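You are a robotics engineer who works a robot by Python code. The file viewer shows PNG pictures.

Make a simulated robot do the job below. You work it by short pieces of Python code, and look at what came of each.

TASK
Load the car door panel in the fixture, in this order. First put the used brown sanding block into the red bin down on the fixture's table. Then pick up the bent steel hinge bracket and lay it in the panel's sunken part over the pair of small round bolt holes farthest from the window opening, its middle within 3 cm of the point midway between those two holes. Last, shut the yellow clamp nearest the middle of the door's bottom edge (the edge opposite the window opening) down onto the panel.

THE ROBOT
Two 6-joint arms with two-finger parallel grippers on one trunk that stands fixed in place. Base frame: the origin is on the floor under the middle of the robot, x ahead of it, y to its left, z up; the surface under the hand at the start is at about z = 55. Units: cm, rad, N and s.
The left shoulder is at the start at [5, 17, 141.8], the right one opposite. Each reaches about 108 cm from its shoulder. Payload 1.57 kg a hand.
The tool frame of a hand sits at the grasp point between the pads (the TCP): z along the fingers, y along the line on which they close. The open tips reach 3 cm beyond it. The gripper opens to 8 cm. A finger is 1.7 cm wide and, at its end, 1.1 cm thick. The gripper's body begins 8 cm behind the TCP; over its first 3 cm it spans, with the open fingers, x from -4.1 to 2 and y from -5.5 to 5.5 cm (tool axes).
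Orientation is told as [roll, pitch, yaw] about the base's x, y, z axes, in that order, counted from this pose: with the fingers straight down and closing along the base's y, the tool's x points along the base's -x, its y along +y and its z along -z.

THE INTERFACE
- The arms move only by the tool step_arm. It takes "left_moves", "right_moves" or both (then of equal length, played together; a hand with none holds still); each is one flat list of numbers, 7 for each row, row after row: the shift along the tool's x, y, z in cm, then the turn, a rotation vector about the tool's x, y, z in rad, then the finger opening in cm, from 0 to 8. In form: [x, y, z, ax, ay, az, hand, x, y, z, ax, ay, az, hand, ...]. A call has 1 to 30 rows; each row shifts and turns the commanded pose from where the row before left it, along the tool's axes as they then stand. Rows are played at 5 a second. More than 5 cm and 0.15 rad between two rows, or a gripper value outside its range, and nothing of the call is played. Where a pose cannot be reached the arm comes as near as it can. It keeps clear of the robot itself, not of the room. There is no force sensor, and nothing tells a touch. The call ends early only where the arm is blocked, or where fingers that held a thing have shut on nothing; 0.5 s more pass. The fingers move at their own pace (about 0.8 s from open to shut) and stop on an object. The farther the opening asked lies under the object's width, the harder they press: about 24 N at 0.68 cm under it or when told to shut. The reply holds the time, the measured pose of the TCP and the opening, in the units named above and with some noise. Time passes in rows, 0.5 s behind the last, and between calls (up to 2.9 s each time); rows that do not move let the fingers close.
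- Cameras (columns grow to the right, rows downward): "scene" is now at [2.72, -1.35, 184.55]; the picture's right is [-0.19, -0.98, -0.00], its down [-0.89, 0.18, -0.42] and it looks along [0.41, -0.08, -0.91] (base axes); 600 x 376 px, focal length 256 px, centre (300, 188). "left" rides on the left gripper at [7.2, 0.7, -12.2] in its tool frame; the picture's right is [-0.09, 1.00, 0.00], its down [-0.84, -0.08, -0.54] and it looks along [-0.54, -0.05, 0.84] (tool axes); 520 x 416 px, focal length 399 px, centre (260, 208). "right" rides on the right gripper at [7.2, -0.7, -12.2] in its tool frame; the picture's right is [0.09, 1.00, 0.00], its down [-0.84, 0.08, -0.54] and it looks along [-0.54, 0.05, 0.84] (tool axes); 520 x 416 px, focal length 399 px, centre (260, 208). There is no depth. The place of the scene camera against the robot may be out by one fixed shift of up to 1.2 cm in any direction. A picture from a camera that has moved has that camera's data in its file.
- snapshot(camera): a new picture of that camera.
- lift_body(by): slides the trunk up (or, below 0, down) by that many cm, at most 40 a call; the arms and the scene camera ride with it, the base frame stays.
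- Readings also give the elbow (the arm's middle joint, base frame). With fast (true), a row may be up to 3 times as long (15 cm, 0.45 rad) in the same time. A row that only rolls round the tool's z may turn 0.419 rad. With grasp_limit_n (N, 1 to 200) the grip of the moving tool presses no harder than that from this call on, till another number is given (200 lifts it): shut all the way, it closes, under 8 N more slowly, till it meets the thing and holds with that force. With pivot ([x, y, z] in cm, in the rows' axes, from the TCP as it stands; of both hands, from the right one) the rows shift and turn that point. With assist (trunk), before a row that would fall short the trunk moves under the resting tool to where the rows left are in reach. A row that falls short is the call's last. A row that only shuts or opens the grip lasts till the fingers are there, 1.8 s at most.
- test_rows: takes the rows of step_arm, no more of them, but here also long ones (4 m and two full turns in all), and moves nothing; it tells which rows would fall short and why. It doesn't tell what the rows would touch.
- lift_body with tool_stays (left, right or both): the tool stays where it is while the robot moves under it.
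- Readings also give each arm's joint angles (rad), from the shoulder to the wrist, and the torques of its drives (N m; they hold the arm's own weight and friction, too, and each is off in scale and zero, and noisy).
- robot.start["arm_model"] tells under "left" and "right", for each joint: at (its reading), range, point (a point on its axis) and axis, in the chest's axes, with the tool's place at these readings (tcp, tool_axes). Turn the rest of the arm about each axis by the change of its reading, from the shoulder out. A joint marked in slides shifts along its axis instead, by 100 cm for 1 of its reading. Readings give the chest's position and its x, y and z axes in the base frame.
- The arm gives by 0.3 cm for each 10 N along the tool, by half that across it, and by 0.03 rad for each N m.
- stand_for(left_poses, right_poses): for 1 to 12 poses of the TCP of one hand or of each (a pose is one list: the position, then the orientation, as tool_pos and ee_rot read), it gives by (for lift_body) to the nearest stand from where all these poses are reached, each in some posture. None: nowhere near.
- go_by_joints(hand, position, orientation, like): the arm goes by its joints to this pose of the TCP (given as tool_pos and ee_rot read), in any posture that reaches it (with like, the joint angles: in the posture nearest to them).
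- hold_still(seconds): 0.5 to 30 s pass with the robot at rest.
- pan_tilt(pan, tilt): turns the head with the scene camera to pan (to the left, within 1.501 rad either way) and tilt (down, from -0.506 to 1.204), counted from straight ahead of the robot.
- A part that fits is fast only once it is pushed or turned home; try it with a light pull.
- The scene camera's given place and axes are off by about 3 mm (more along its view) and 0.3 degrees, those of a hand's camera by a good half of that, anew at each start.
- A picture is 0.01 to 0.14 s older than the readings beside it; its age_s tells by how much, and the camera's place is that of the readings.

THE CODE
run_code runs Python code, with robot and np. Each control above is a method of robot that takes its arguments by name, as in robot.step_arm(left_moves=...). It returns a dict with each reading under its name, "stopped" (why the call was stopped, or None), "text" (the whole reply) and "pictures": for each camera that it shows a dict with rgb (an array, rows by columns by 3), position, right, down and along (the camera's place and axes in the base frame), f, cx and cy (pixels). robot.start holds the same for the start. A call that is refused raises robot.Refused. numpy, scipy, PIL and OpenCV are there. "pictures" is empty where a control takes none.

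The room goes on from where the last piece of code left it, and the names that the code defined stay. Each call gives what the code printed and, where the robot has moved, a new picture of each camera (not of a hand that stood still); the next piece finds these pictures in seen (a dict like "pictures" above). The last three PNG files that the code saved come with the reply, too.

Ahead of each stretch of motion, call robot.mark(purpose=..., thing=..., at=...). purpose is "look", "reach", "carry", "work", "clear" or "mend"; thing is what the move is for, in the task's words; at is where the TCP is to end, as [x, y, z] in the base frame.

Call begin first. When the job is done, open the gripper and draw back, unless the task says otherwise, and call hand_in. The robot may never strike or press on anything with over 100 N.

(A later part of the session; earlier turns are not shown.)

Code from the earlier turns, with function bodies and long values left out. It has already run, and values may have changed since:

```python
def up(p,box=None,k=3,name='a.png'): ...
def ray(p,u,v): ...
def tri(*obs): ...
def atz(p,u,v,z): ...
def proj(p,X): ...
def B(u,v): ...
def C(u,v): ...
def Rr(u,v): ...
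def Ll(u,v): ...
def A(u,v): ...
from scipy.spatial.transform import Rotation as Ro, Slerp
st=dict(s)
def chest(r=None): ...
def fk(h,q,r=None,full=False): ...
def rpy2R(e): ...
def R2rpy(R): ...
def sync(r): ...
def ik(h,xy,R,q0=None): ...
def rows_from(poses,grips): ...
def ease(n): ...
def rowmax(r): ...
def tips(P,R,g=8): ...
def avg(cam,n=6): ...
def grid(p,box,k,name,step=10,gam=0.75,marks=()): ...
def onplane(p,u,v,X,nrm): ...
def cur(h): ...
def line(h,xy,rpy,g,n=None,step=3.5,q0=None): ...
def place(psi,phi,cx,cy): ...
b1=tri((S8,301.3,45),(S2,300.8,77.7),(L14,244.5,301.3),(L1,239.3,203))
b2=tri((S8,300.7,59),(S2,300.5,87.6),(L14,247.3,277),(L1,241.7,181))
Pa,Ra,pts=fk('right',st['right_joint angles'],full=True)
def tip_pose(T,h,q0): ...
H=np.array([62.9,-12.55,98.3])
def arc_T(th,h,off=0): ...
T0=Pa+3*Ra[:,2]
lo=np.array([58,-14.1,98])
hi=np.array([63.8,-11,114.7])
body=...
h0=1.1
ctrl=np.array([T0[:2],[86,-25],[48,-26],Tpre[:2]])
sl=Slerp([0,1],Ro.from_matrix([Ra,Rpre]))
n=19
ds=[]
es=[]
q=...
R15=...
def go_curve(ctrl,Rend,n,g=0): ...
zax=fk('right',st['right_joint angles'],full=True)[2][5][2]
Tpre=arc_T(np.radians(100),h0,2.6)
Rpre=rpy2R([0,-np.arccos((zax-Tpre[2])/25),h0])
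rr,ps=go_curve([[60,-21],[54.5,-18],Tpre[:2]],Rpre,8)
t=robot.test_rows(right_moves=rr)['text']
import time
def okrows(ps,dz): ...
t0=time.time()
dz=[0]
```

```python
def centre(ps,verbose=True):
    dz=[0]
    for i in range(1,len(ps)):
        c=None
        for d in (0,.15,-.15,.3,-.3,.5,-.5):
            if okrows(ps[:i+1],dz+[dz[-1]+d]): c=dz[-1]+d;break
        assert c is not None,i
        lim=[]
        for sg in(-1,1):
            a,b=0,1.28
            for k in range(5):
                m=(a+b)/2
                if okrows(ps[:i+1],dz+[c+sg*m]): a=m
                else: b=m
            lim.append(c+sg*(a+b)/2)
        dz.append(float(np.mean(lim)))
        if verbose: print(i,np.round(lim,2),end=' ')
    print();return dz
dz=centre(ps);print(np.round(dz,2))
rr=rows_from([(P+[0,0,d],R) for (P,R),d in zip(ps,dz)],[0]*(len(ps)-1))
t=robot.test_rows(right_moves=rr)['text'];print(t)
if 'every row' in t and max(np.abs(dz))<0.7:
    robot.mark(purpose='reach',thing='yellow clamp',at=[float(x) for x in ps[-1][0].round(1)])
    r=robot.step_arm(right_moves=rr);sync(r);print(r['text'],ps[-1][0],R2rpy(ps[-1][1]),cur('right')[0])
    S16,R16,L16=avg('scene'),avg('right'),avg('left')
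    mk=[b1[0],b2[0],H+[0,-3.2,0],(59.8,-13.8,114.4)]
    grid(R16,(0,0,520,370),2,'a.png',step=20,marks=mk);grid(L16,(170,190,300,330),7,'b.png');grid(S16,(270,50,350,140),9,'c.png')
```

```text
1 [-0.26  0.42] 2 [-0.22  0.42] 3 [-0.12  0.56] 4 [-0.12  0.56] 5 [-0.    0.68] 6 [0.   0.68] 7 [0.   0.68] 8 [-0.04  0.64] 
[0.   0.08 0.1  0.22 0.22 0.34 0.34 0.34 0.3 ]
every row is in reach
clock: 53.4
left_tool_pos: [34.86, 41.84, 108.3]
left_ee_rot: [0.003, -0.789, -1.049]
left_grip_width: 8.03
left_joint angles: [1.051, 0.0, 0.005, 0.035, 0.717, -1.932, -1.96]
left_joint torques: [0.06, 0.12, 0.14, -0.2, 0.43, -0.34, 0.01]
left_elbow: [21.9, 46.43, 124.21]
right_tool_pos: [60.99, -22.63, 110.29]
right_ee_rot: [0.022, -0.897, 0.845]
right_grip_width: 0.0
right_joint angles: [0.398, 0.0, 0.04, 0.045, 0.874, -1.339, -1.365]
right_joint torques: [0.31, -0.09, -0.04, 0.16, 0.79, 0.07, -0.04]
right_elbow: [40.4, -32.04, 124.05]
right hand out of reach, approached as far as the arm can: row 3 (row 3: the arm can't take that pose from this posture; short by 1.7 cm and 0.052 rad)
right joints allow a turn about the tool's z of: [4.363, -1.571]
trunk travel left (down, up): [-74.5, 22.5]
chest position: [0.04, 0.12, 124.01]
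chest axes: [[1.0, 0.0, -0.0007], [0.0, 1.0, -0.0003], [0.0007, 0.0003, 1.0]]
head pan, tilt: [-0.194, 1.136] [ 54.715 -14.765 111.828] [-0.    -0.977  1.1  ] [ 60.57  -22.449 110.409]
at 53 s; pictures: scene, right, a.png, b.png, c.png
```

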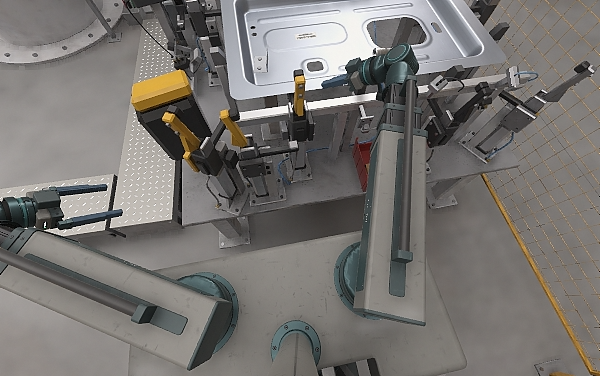

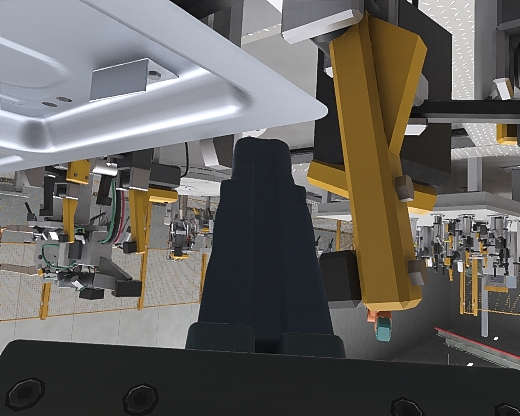

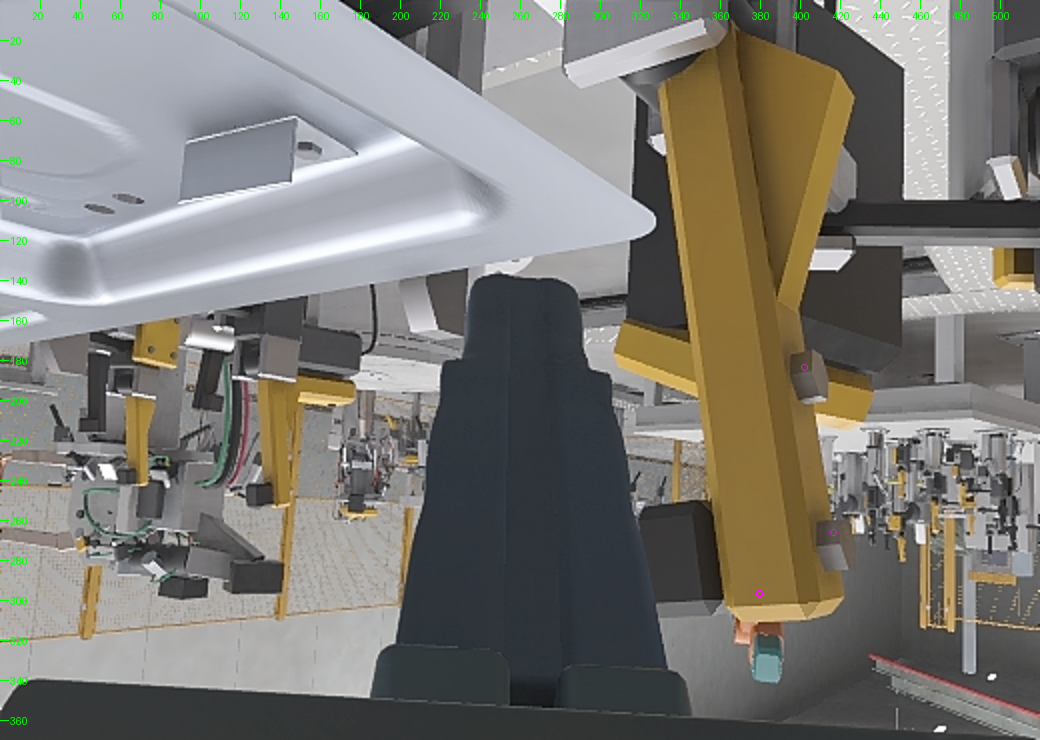

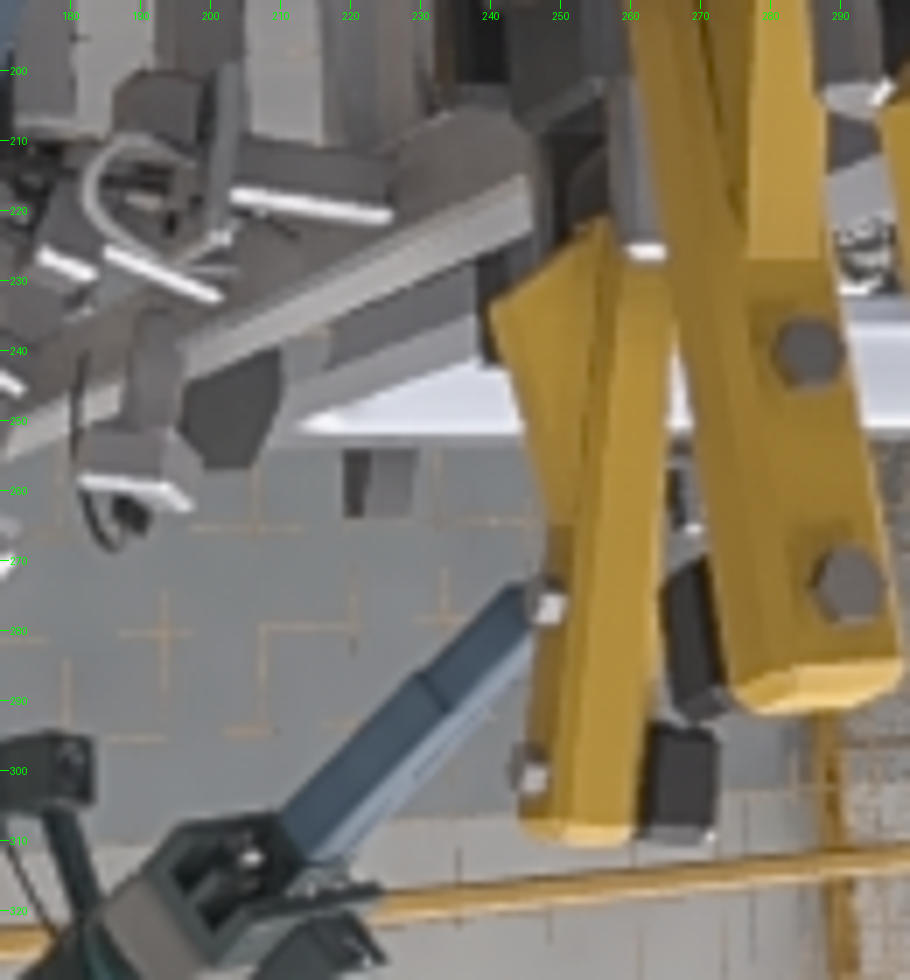

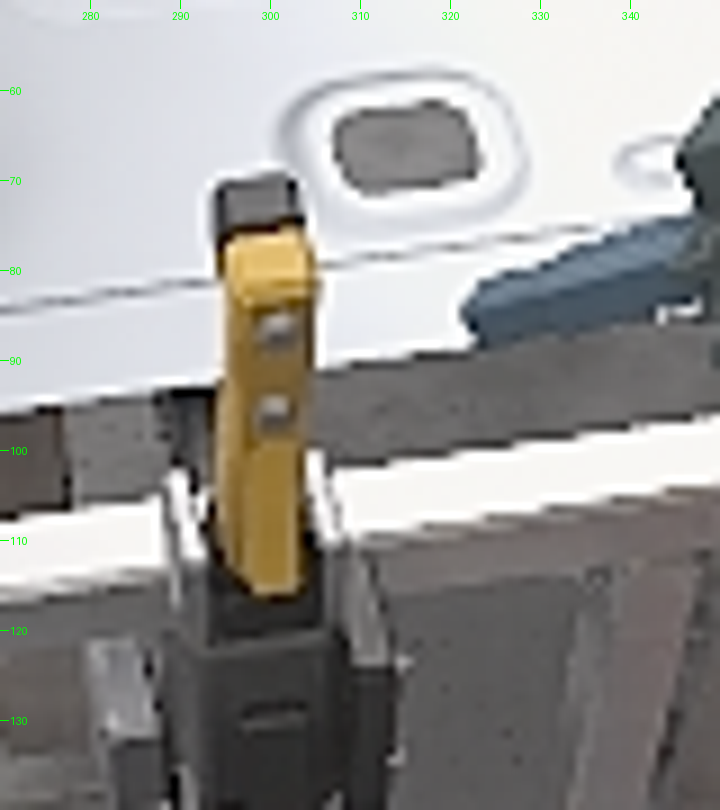

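```python
for i in (2,3,4): print(i,ps[i][0],R2rpy(ps[i][1]))
print(np.array(rr).reshape(-1,7))
print([round(float((P-22*R[:,2])[2]),3) for P,R in ps])
def band(ps,dz,k=7):
    lim=[]
    if not okrows(ps,dz+[0]): return None
    for sg in(-1,1):
        a,b=0,1.28
        for _ in range(k):
            m=(a+b)/2
            if okrows(ps,dz+[sg*m]): a=m
            else: b=m
        lim.append(sg*(a+b)/2)
    return np.round(lim,3)
Pa,Ra=cur('right')
for d in [(0,0,0),(2,0,0),(4.5,0,0),(20,0,0),(0,4.5,0),(0,-20,0)]:
    print(d,band([(Pa,Ra),(Pa+d,Ra)],[0]))
for a in(0.05,0.1,0.3):
    print('yaw',a,band([(Pa,Ra),(Pa,Ro.from_euler('z',a).as_matrix()@Ra)],[0]))
```

```text
2 [ 61.678 -22.647 110.405] [ 0.023 -0.896  0.823]
3 [ 59.197 -21.983 110.787] [ 0.02  -0.918  0.894]
4 [ 57.015 -20.896 111.151] [ 0.016 -0.939  0.964]
[[ 0.596  1.25  -1.186 -0.038 -0.015 -0.031  0.   ]
 [ 0.68   1.872 -1.348 -0.05  -0.02  -0.041  0.   ]
 [ 0.358  2.298 -1.2   -0.054 -0.021 -0.045  0.   ]
 [ 0.026  2.394 -0.584 -0.051 -0.02  -0.042  0.   ]
 [-0.527  2.118  0.038 -0.042 -0.017 -0.035  0.   ]
 [-0.768  1.56   0.73  -0.03  -0.012 -0.025  0.   ]
 [-0.886  0.924  1.077 -0.017 -0.007 -0.014  0.   ]
 [-0.706  0.417  1.044 -0.005 -0.002 -0.005  0.   ]]
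[124.154, 124.153, 124.151, 124.15, 124.148, 124.146, 124.145, 124.144, 124.144]
(0, 0, 0) [-0.465  0.225]
(2, 0, 0) [-0.475  0.195]
(4.5, 0, 0) [-0.495  0.165]
(20, 0, 0) [-0.405  0.155]
(0, 4.5, 0) [-0.535  0.145]
(0, -20, 0) [-0.375  0.175]
yaw 0.05 [-0.455  0.225]
yaw 0.1 [-0.465  0.235]
yaw 0.3 [-0.505  0.165]
at 53 s; pictures: scene
```

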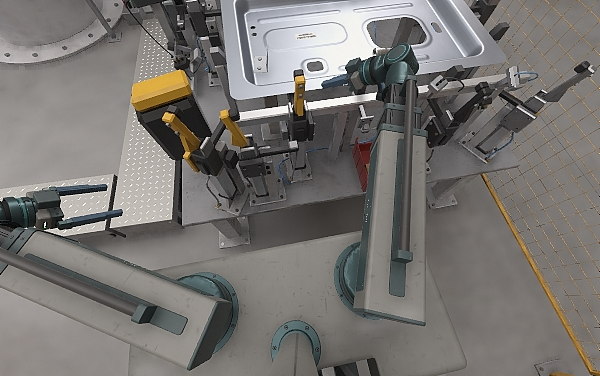

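```python
Wr=Pa-22*Ra[:,2]
for a in (0.004,0.008,0.012,0.016,0.02,0.05,0.1):
    R=Ra@Ro.from_rotvec([0,-a,0]).as_matrix()
    print('pitch',a,band([(Pa,Ra),(Wr+22*R[:,2],R)],[0]))
for d in [(-1,0,0),(-2,0,0),(-4.5,0,0),(0,1,0),(0,2,0),(0,3,0),(0,-2,0),(0,-4.5,0)]:
    print(d,band([(Pa,Ra),(Pa+d,Ra)],[0]))
rr,ps=go_curve([[58,-20],[55,-16.5],Tpre[:2]],Rpre,6)
dz=centre(ps);print(np.round(dz,2))
```

```text
pitch 0.004 [-0.505  0.215]
pitch 0.008 [-0.535  0.215]
pitch 0.012 [-0.575  0.215]
pitch 0.016 [-0.605  0.215]
pitch 0.02 [-0.625  0.215]
pitch 0.05 [-0.465  0.205]
pitch 0.1 [-0.485  0.205]
(-1, 0, 0) [-0.465  0.205]
(-2, 0, 0) [-0.475  0.175]
(-4.5, 0, 0) [-0.525  0.145]
(0, 1, 0) [-0.465  0.195]
(0, 2, 0) [-0.475  0.175]
(0, 3, 0) [-0.505  0.165]
(0, -2, 0) [-0.465  0.195]
(0, -4.5, 0) [-0.495  0.165]
[6.2 5.3 3.8 2.7 2.3 2.2] [7.8 6.8 5.6 4.7 4.2 4. ]
1 [-0.46  0.18] 2 [-0.56  0.12] 3 [-0.52  0.16] 4 [-0.56  0.12] 5 [-0.52  0.16] 6 [-0.56  0.12] 
[ 0.   -0.14 -0.22 -0.18 -0.22 -0.18 -0.22]
at 53 s; pictures: scene
```

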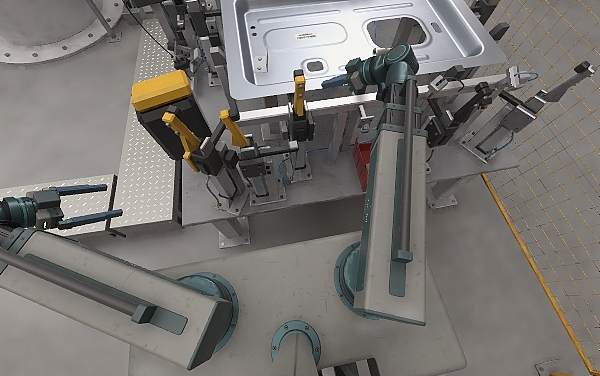

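```python
dz=[0]+list(np.linspace(-0.12,-0.17,6))
rr=rows_from([(P+[0,0,d],R) for (P,R),d in zip(ps,dz)],[0]*(len(ps)-1))
t=robot.test_rows(right_moves=rr)['text'];print(t)
if 'every row' in t:
    robot.mark(purpose='reach',thing='yellow clamp',at=[float(x) for x in ps[-1][0].round(1)])
    r=robot.step_arm(right_moves=rr);sync(r);print(r['text'],ps[-1][0],R2rpy(ps[-1][1]),cur('right')[0])
    S17,R17,L17=avg('scene'),avg('right'),avg('left')
    grid(R17,(0,0,520,370),2,'a.png',step=20,marks=mk);grid(L17,(170,190,300,330),7,'b.png');grid(S17,(270,50,350,140),9,'c.png')
    Pa,Ra=cur('right');print(band([(Pa,Ra),(Pa,Ra)],[0]))
```

```text
every row is in reach
clock: 55.0
left_tool_pos: [34.86, 41.85, 108.3]
left_ee_rot: [0.003, -0.789, -1.049]
left_grip_width: 8.03
left_joint angles: [1.051, 0.0, 0.005, 0.035, 0.717, -1.932, -1.96]
left_joint torques: [0.12, 0.12, 0.17, -0.03, 0.43, -0.38, 0.01]
left_elbow: [21.9, 46.43, 124.21]
right_tool_pos: [55.01, -14.92, 111.55]
right_ee_rot: [0.007, -0.977, 1.095]
right_grip_width: 0.0
right_joint angles: [0.328, 0.0, 0.017, 0.023, 0.972, -1.457, -1.489]
right_joint torques: [0.41, -0.04, 0.2, 0.28, 0.86, -0.03, -0.05]
right_elbow: [37.19, -28.01, 123.99]
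right joints allow a turn about the tool's z of: [4.363, -1.396]
trunk travel left (down, up): [-74.5, 22.5]
chest position: [0.03, 0.13, 124.01]
chest axes: [[1.0, -0.0001, -0.0007], [0.0001, 1.0, -0.0003], [0.0007, 0.0003, 1.0]]
head pan, tilt: [-0.194, 1.136] [ 54.715 -14.765 111.828] [ 0.    -0.977  1.1  ] [ 54.661 -14.71  111.818]
[-0.425  0.255]
at 55 s; pictures: scene, right, a.png, b.png, c.png
```

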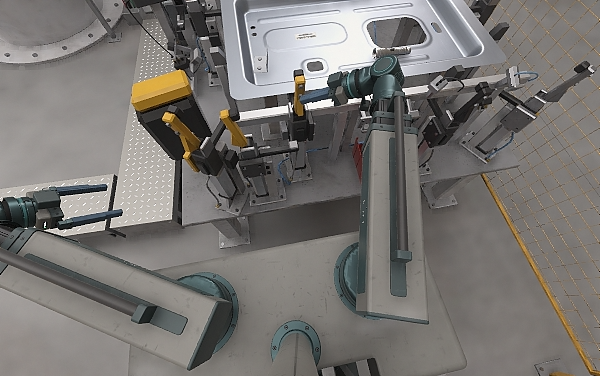

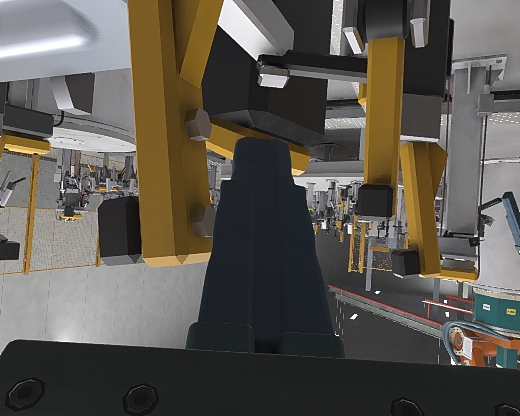

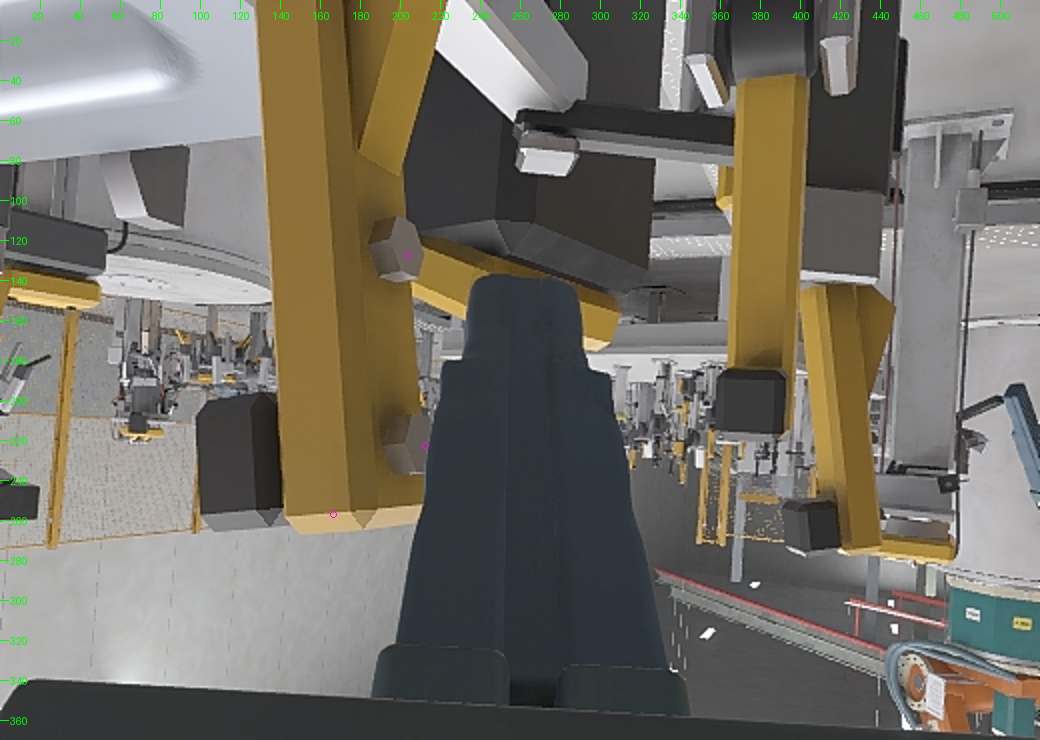

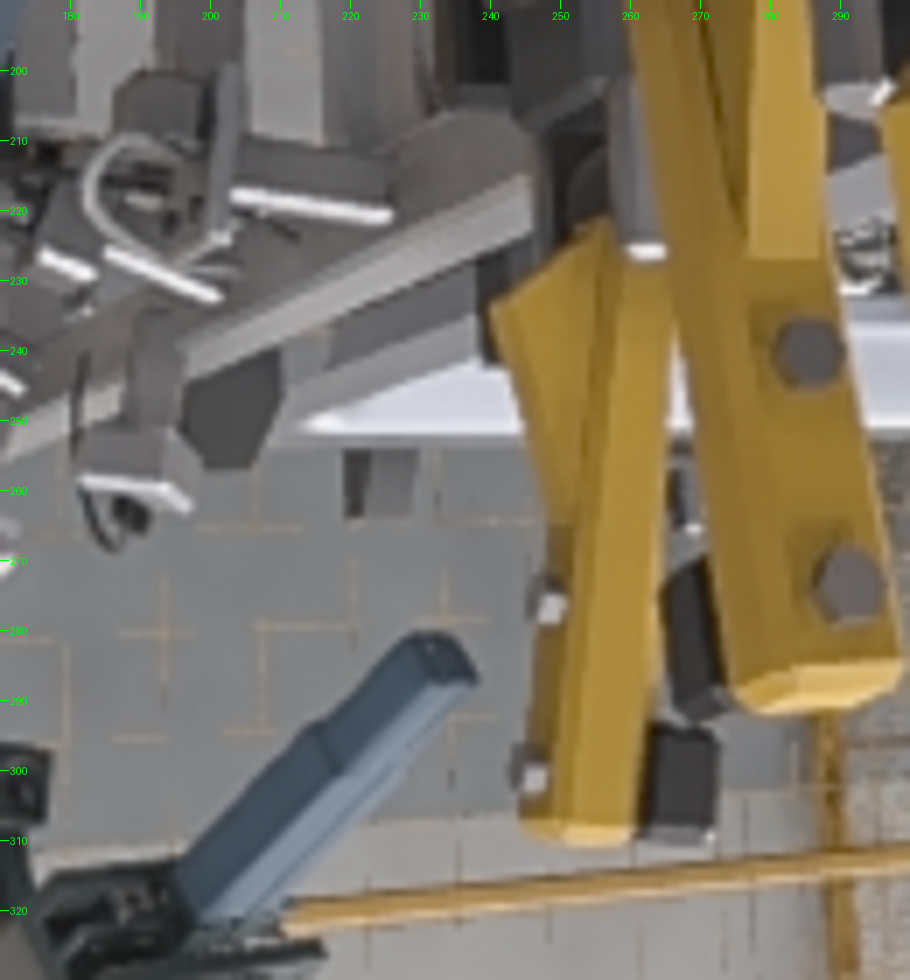

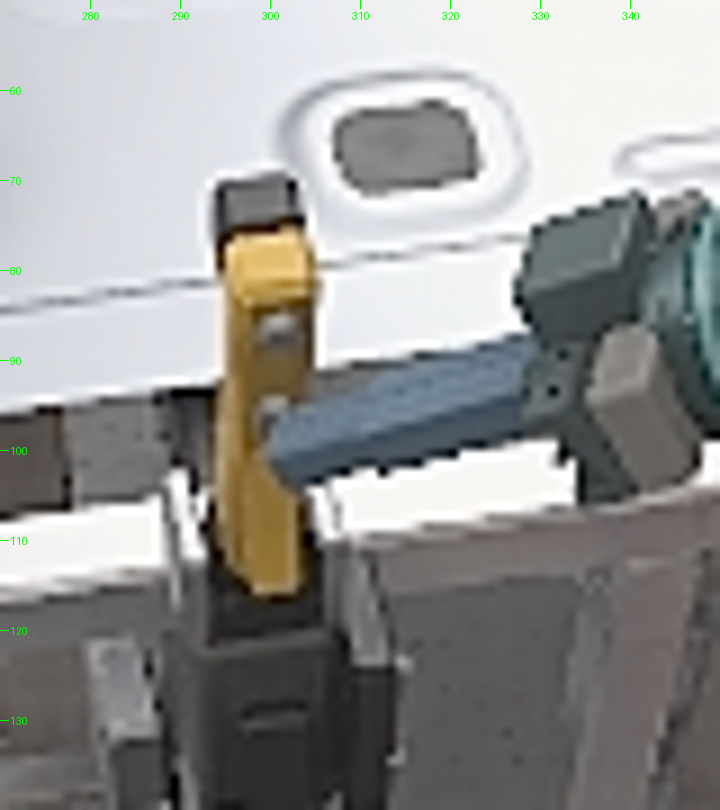

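```python
print('tip',tri((S17,301.5,101),(L17,232,284)),Pa+3*Ra[:,2])
H=np.array([62.9,-12.5,98.3]);S_=13.0
Tn=Pa+3*Ra[:,2]
dense=[]
def wp(thd):
    f=(100-thd)/100;h=1.05-0.75*f;T=arc_T(np.radians(thd),h);T[1]+=0.15+0.8*(1-f);return T,h
Tc,hc=wp(100)
for t in np.linspace(0,1,30)[1:]: dense.append((Tn+(Tc-Tn)*t,1.1+(hc-1.1)*t))
for th in np.linspace(100,7,190)[1:]: dense.append(wp(th))
q=np.array(st['right_joint angles']);D=[(Pa,Ra)];E=[]
for T,h in dense: q=tip_pose(T,h,q);D.append(fk('right',q));E.append(q[2]*200)
L=np.r_[0,np.cumsum([max(np.linalg.norm(b[0]-a[0])/1.3,Ro.from_matrix(a[1].T@b[1]).magnitude()/0.08) for a,b in zip(D[:-1],D[1:])])]
n=int(np.ceil(L[-1]));idx=[int(np.argmin(abs(L-x))) for x in np.linspace(0,L[-1],n+1)];ps=[D[i] for i in idx]
print(min(E),[(P+3*R[:,2]).round(1).tolist() for P,R in ps],R2rpy(ps[-1][1]))
dz=[0]+[-0.08]*n
rr=rows_from([(P+[0,0,d],R) for (P,R),d in zip(ps,dz)],[0]*n)
t=robot.test_rows(right_moves=rr)['text'];print(rowmax(rr),t)
for k in (n//3,2*n//3,n):
    print(k,band(ps[:k+1]+[ps[k],ps[k]],dz[:k+1]+[dz[k]]))
if 'every row' in t:
    robot.mark(purpose='work',thing='yellow clamp',at=[float(x) for x in ps[-1][0].round(1)])
    r=robot.step_arm(right_moves=rr);sync(r);print(r['text'],ps[-1][0],cur('right')[0])
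    S18,R18,L18=avg('scene'),avg('right'),avg('left')
    grid(L18,(220,170,360,330),6,'b.png');grid(S18,(270,50,350,140),9,'c.png')
```

```text
tip (array([ 55.95, -12.17, 109.75]), [0.1, 0.1]) [ 55.778 -12.491 110.138]
3.949277431737428 [[55.8, -12.5, 110.1], [57.0, -12.1, 110.4], [58.2, -11.6, 110.7], [59.5, -11.6, 111.0], [60.8, -11.6, 111.3], [62.1, -11.7, 111.4], [63.5, -11.7, 111.4], [64.8, -11.8, 111.3], [66.1, -11.8, 111.0], [67.3, -11.8, 110.6], [68.5, -11.9, 110.1], [69.7, -11.9, 109.5], [70.7, -12.0, 108.8], [71.8, -12.0, 107.9], [72.7, -12.1, 107.0], [73.4, -12.1, 106.1], [74.2, -12.2, 104.9], [74.7, -12.2, 103.9], [75.1, -12.2, 102.9], [75.4, -12.3, 102.1], [75.6, -12.3, 101.3]] [-0.    -0.416  0.353]
(20, np.float64(1.32), np.float64(0.082)) right hand would fall short: row 16 (row 16: the arm can't take that pose from this posture; short by 0.4 cm and 0.052 rad; no clear posture reaches the last pose from here; with assist the robot looks for a place from which the rows are in reach)
6 [-0.495  0.205]
13 [-0.585  0.085]
20 None
at 55 s; pictures: scene
```

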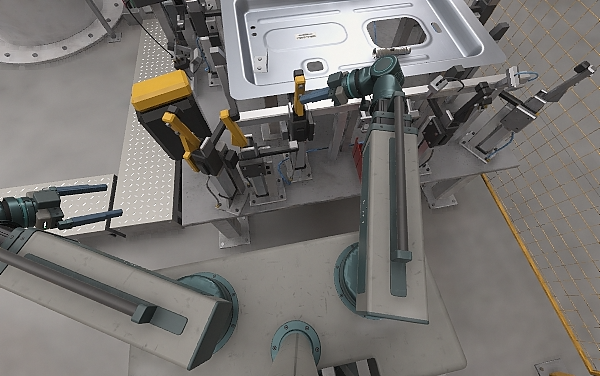

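```python
def centre2(ps,every=2):
    b=band([ps[0],ps[0]],[0],5);c0=b.mean();nodes=[0];vals=[c0];n=len(ps)-1
    for k in sorted(set(list(range(every,n,every))+[n])):
        dz=[0]+list(np.interp(np.arange(1,k+1),nodes,vals));c=dz[-1]
        Pk=(ps[k][0]+[0,0,c],ps[k][1])
        b=band(ps[:k+1]+[ps[k],Pk],dz+[c],6);assert b is not None,k
        nodes.append(k);vals.append(c+b.mean())
    print(nodes,np.round(vals,2))
    return [0]+list(np.interp(np.arange(1,n+1),nodes,vals))
dz=centre2(ps)
rr=rows_from([(P+[0,0,d],R) for (P,R),d in zip(ps,dz)],[0]*n)
t=robot.test_rows(right_moves=rr)['text'];print(rowmax(rr),t)
if 'every row' in t and max(np.abs(dz))<0.7:
    robot.mark(purpose='work',thing='yellow clamp',at=[float(x) for x in ps[-1][0].round(1)])
    r=robot.step_arm(right_moves=rr);sync(r);print(r['text'],ps[-1][0],cur('right')[0])
    S18,R18,L18=avg('scene'),avg('right'),avg('left')
    grid(L18,(220,170,360,330),6,'b.png');grid(S18,(270,50,350,140),9,'c.png')
```

```text
[0, 2, 4, 6, 8, 10, 12, 14, 16, 18, 20] [-0.08 -0.16 -0.15 -0.14 -0.2  -0.2  -0.26 -0.39 -0.39 -0.32 -0.28]
(20, np.float64(1.35), np.float64(0.082)) every row is in reach
clock: 59.5
left_tool_pos: [34.88, 41.87, 108.28]
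left_ee_rot: [0.003, -0.789, -1.049]
left_grip_width: 8.03
left_joint angles: [1.051, 0.0, 0.005, 0.035, 0.717, -1.932, -1.96]
left_joint torques: [0.02, 0.13, 0.18, -0.01, 0.43, -0.37, 0.01]
left_elbow: [21.9, 46.43, 124.21]
right_tool_pos: [75.3, -12.92, 103.81]
right_ee_rot: [0.003, -0.416, 0.343]
right_grip_width: 0.0
right_joint angles: [-0.016, 0.0, 0.106, 0.112, 0.147, -1.178, -0.358]
right_joint torques: [-0.43, -0.11, -0.58, -0.49, 0.08, 0.24, -0.05]
right_elbow: [56.83, -16.2, 124.1]
right joints allow a turn about the tool's z of: [3.316, -2.618]
trunk travel left (down, up): [-74.5, 22.5]
chest position: [0.06, 0.15, 124.01]
chest axes: [[1.0, -0.0001, -0.0009], [0.0001, 1.0, -0.0005], [0.0009, 0.0005, 1.0]]
head pan, tilt: [-0.194, 1.136] [ 74.493 -12.713 104.032] [ 75.021 -12.713 104.043]
at 60 s; pictures: scene, right, b.png, c.png
```

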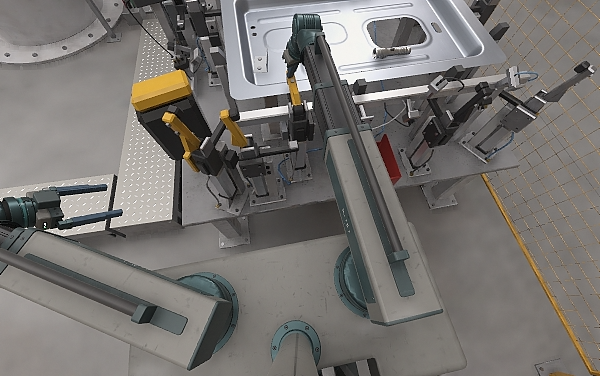

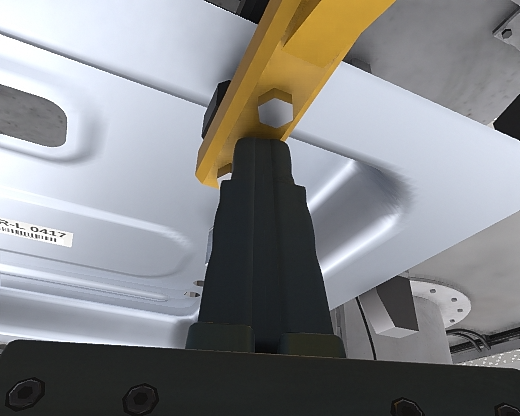

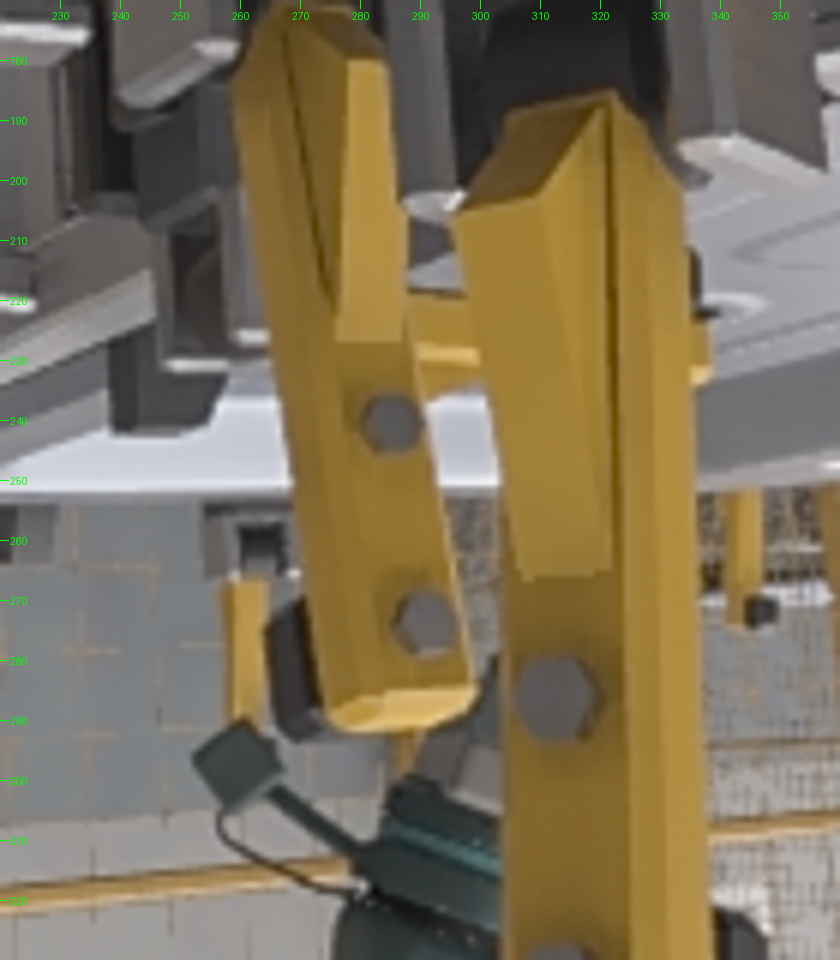

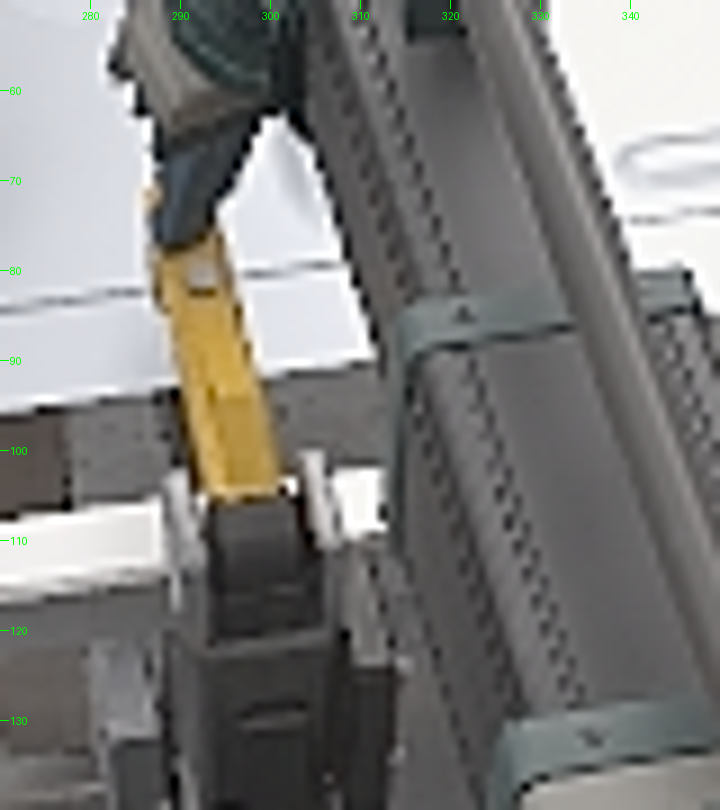

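```python
print([onplane(L18,*uv,[0,-11.2,0],[0,1,0]) for uv in [(336,211.5),(338,222.5),(338,232),(290,219),(290,228)]])
print('bolt',tri((R18,276,112),(S18,292.5,80)),onplane(R18,276,112,[0,-12.5,0],[0,1,0]))
print('panel edge',tri((R16,327,112),(R15,408,117)))
print(st['right_joint torques'])
robot.mark(purpose='work',thing='yellow clamp',at=[75.3,-12.9,102.2])
r=robot.lift_body(by=-1.4);sync(r);print(r['text'])
S19,R19,L19=avg('scene'),avg('right'),avg('left')
grid(R18,(160,20,380,220),4,'a.png');grid(R19,(160,20,380,220),4,'b.png');grid(L19,(270,190,360,260),9,'c.png')
```

```text
[array([ 79.85, -11.2 ,  96.18]), array([ 80.05, -11.2 ,  98.51]), array([ 79.78, -11.2 , 100.5 ]), array([ 68.54, -11.2 ,  98.03]), array([ 68.37, -11.2 ,  99.81])]
bolt (array([ 74.36, -12.73, 100.57]), [0.14, 0.14]) [ 74.82 -12.5   99.81]
panel edge (array([74.05,  5.8 , 96.01]), [0.24, 0.24])
[-0.43, -0.11, -0.58, -0.49, 0.08, 0.24, -0.05]
clock: 60.5
left_tool_pos: [34.77, 41.75, 107.49]
left_ee_rot: [0.003, -0.787, -1.047]
left_grip_width: 8.03
left_joint angles: [1.049, 0.0, 0.005, 0.035, 0.716, -1.93, -1.96]
left_joint torques: [-0.16, 0.11, 0.01, 0.0, 0.41, -0.31, 0.01]
left_elbow: [22.05, 46.49, 122.91]
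right_tool_pos: [75.11, -12.61, 103.03]
right_ee_rot: [0.005, -0.424, 0.347]
right_grip_width: 1.11
right_joint angles: [-0.016, 0.0, 0.106, 0.11, 0.152, -1.171, -0.361]
right_joint torques: [2.68, -0.09, 2.21, 2.09, -0.34, 0.55, -0.05]
right_elbow: [56.6, -16.23, 122.84]
trunk travel left (down, up): [-73.6, 23.4]
chest position: [-0.0, 0.08, 123.14]
chest axes: [[1.0, 0.0002, -0.0003], [-0.0002, 1.0, -0.001], [0.0003, 0.001, 1.0]]
head pan, tilt: [-0.194, 1.136]
stopped: the arm was blocked; the commanded pose is now the measured one
at 61 s; pictures: scene, right, left, a.png, b.png, c.png
```

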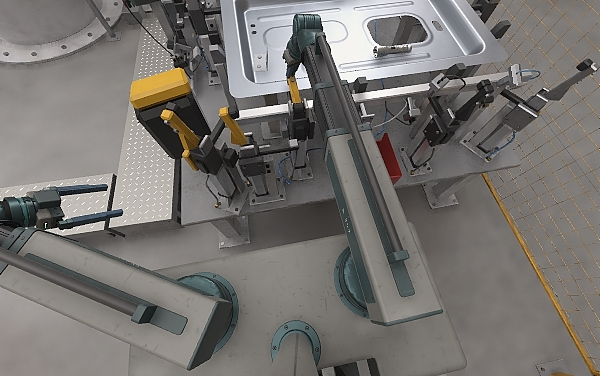

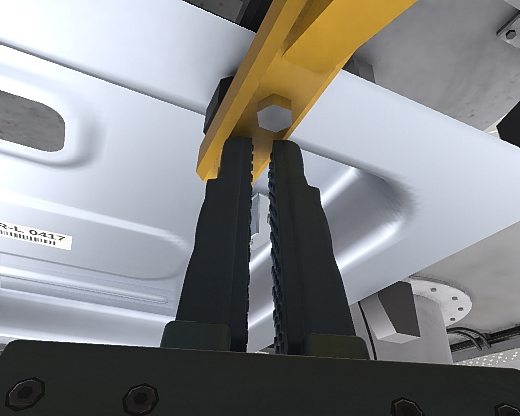

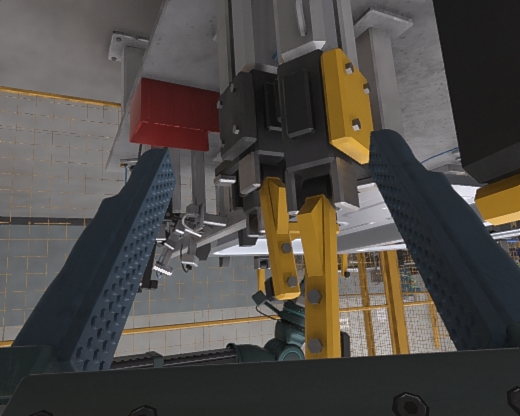

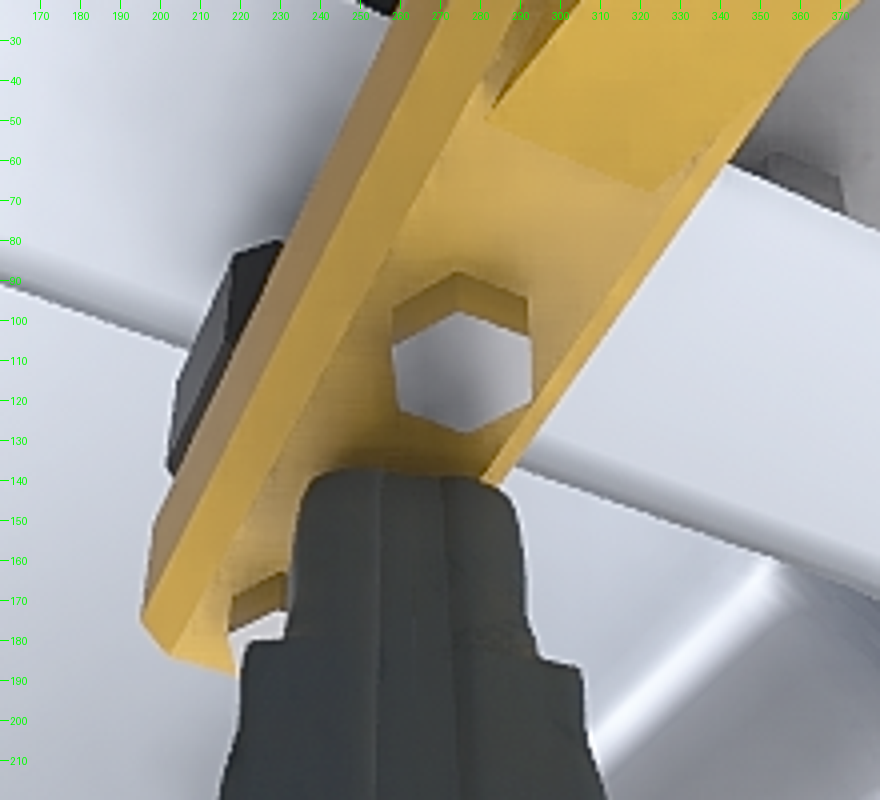

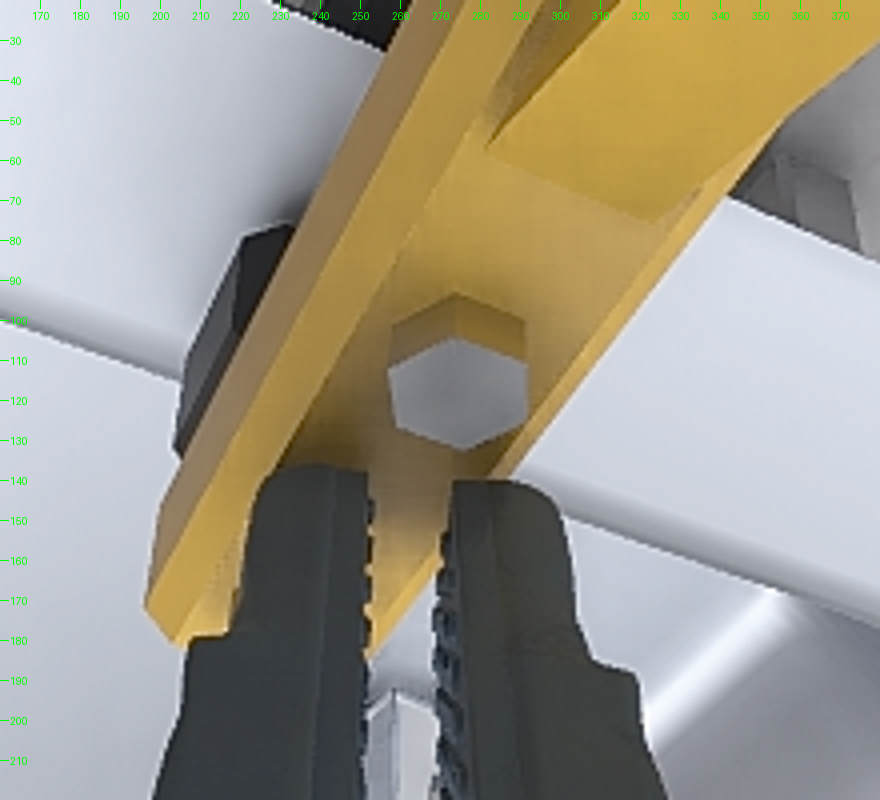

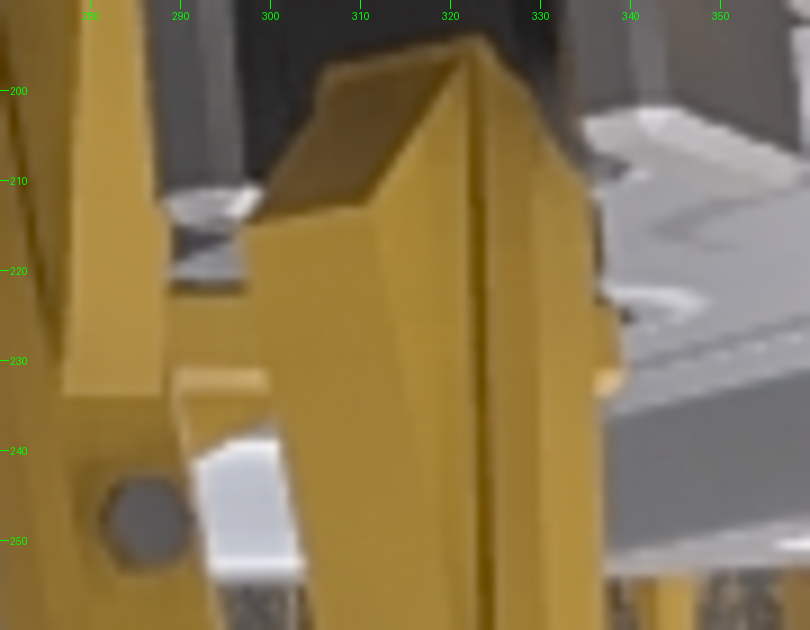

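```python
print([onplane(L19,*uv,[0,-11.2,0],[0,1,0]) for uv in [(336,211.5),(338,223),(338,231.3),(290,222.7),(290,231),(299,231)]])
print([onplane(L18,*uv,[0,-11.2,0],[0,1,0]) for uv in [(336,211.5),(338,223),(338,231),(290,218.7),(290,227.5),(299,228)]])
grid(S19,(270,50,320,125),12,'a.png')
for Rx,pp in ((R18,[(195.5,175),(272,20),(199,150),(258,24),(218.5,83),(204,116)]),(R19,[(196,171),(275,20),(200,147),(257,33),(220.5,78),(206,110)])):
    print([onplane(Rx,*uv,[0,-14.0,0],[0,1,0]) for uv in pp])
print('edge',[ (z,atz(R19,343,69,z),atz(R19,160,0,z),atz(R16,300,89,z),atz(*Rr(600,447),z)) for z in (95,95.5,96)])
```

```text
[array([ 79.84, -11.2 ,  95.33]), array([ 80.02, -11.2 ,  97.77]), array([ 79.78, -11.2 ,  99.51]), array([ 68.45, -11.2 ,  97.89]), array([ 68.28, -11.2 ,  99.52]), array([ 70.33, -11.2 ,  99.51])]
[array([ 79.85, -11.2 ,  96.18]), array([ 80.04, -11.2 ,  98.61]), array([ 79.81, -11.2 , 100.29]), array([ 68.55, -11.2 ,  97.97]), array([ 68.38, -11.2 ,  99.71]), array([ 70.42, -11.2 ,  99.78])]
[array([ 81.32, -14.  ,  99.05]), array([ 72.19, -14.  ,  98.29]), array([ 81.41, -14.  ,  97.23]), array([ 73.57, -14.  ,  96.55]), array([ 79.01, -14.  ,  94.26]), array([ 81.49, -14.  ,  94.5 ])]
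[array([ 82.65, -14.  ,  97.09]), array([ 72.48, -14.  ,  97.02]), array([ 82.59, -14.  ,  95.32]), array([ 74.3 , -14.  ,  95.34]), array([ 79.84, -14.  ,  92.16]), array([ 82.54, -14.  ,  92.25])]
edge [(95, array([74.43, -9.44, 95.  ]), array([ 74.91, -18.17,  95.  ]), array([74.87,  1.24, 95.  ]), array([ 74.48, -47.15,  95.  ])), (95.5, array([74.13, -9.69, 95.5 ]), array([ 74.59, -18.16,  95.5 ]), array([74.22,  0.23, 95.5 ]), array([ 74.21, -47.15,  95.5 ])), (96, array([73.82, -9.95, 96.  ]), array([ 74.26, -18.14,  96.  ]), array([73.57, -0.78, 96.  ]), array([ 73.93, -47.15,  96.  ]))]
at 61 s; pictures: a.png
```

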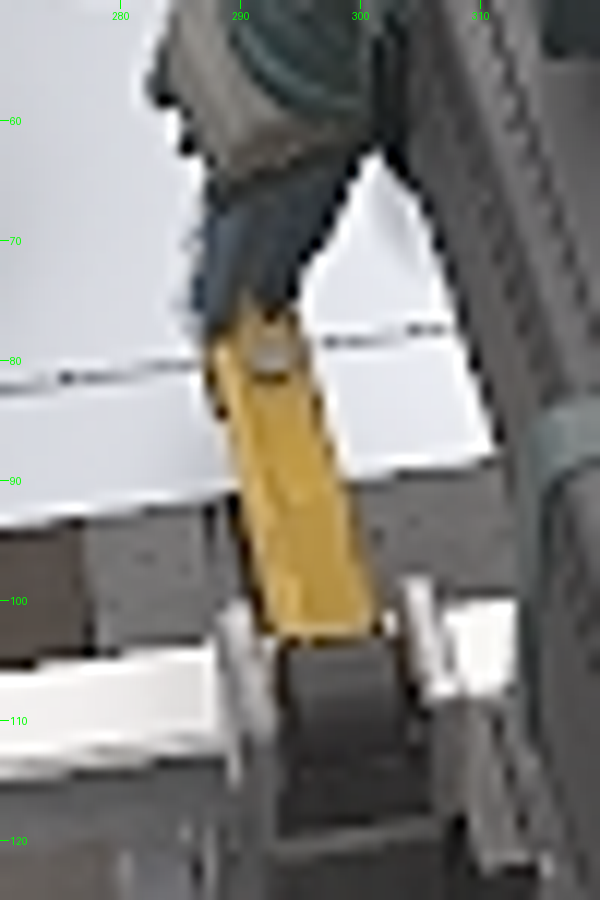

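```python
robot.mark(purpose='clear',thing='yellow clamp',at=[66,-23,113])
r=robot.lift_body(by=10);sync(r);print(r['stopped'],r['right_tool_pos'],r['right_grip_width']);assert r['stopped'] is None
rr,q,ps=line('right',[66,-23],R2rpy(cur('right')[1]),8,n=5)
dz=centre2(ps,3)
rr=rows_from([(P+[0,0,d],R) for (P,R),d in zip(ps,dz)],[8]*5)
r=robot.step_arm(right_moves=rr);sync(r);print(r['text'])
S20,R20,L20=avg('scene'),avg('right'),avg('left')
grid(S20,(235,50,335,160),9,'a.png',marks=[(101.6,-2.42,88.6),(96.5,-2.42,88.6)]);grid(R20,(200,0,520,260),4,'b.png');grid(L20,(250,110,370,200),8,'c.png')
```

```text
None [75.36, -12.77, 112.94] 0.01
[0, 3, 5] [-0.02  0.1   0.12]
clock: 63.4
left_tool_pos: [34.9, 41.74, 117.4]
left_ee_rot: [0.003, -0.787, -1.047]
left_grip_width: 8.03
left_joint angles: [1.051, 0.0, 0.005, 0.035, 0.717, -1.93, -1.96]
left_joint torques: [-0.24, 0.11, -0.11, -0.06, 0.43, -0.34, 0.01]
left_elbow: [21.92, 46.54, 133.08]
right_tool_pos: [70.1, -18.29, 112.93]
right_ee_rot: [0.003, -0.429, 0.346]
right_grip_width: 7.98
right_joint angles: [0.08, 0.0, 0.08, 0.086, 0.188, -1.183, -0.463]
right_joint torques: [0.22, -0.11, -0.11, -0.2, 0.09, 0.27, -0.01]
right_elbow: [51.34, -20.66, 133.01]
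right hand out of reach, approached as far as the arm can: row 3 (row 3: the arm can't take that pose from this posture; short by 1.1 cm and 0.0 rad)
right joints allow a turn about the tool's z of: [3.316, -2.443]
trunk travel left (down, up): [-83.6, 13.4]
chest position: [0.2, 0.01, 133.02]
chest axes: [[1.0, 0.0, -0.0009], [0.0, 1.0, -0.0005], [0.0009, 0.0005, 1.0]]
head pan, tilt: [-0.194, 1.136]
at 63 s; pictures: scene, right, left, a.png, b.png, c.png
```

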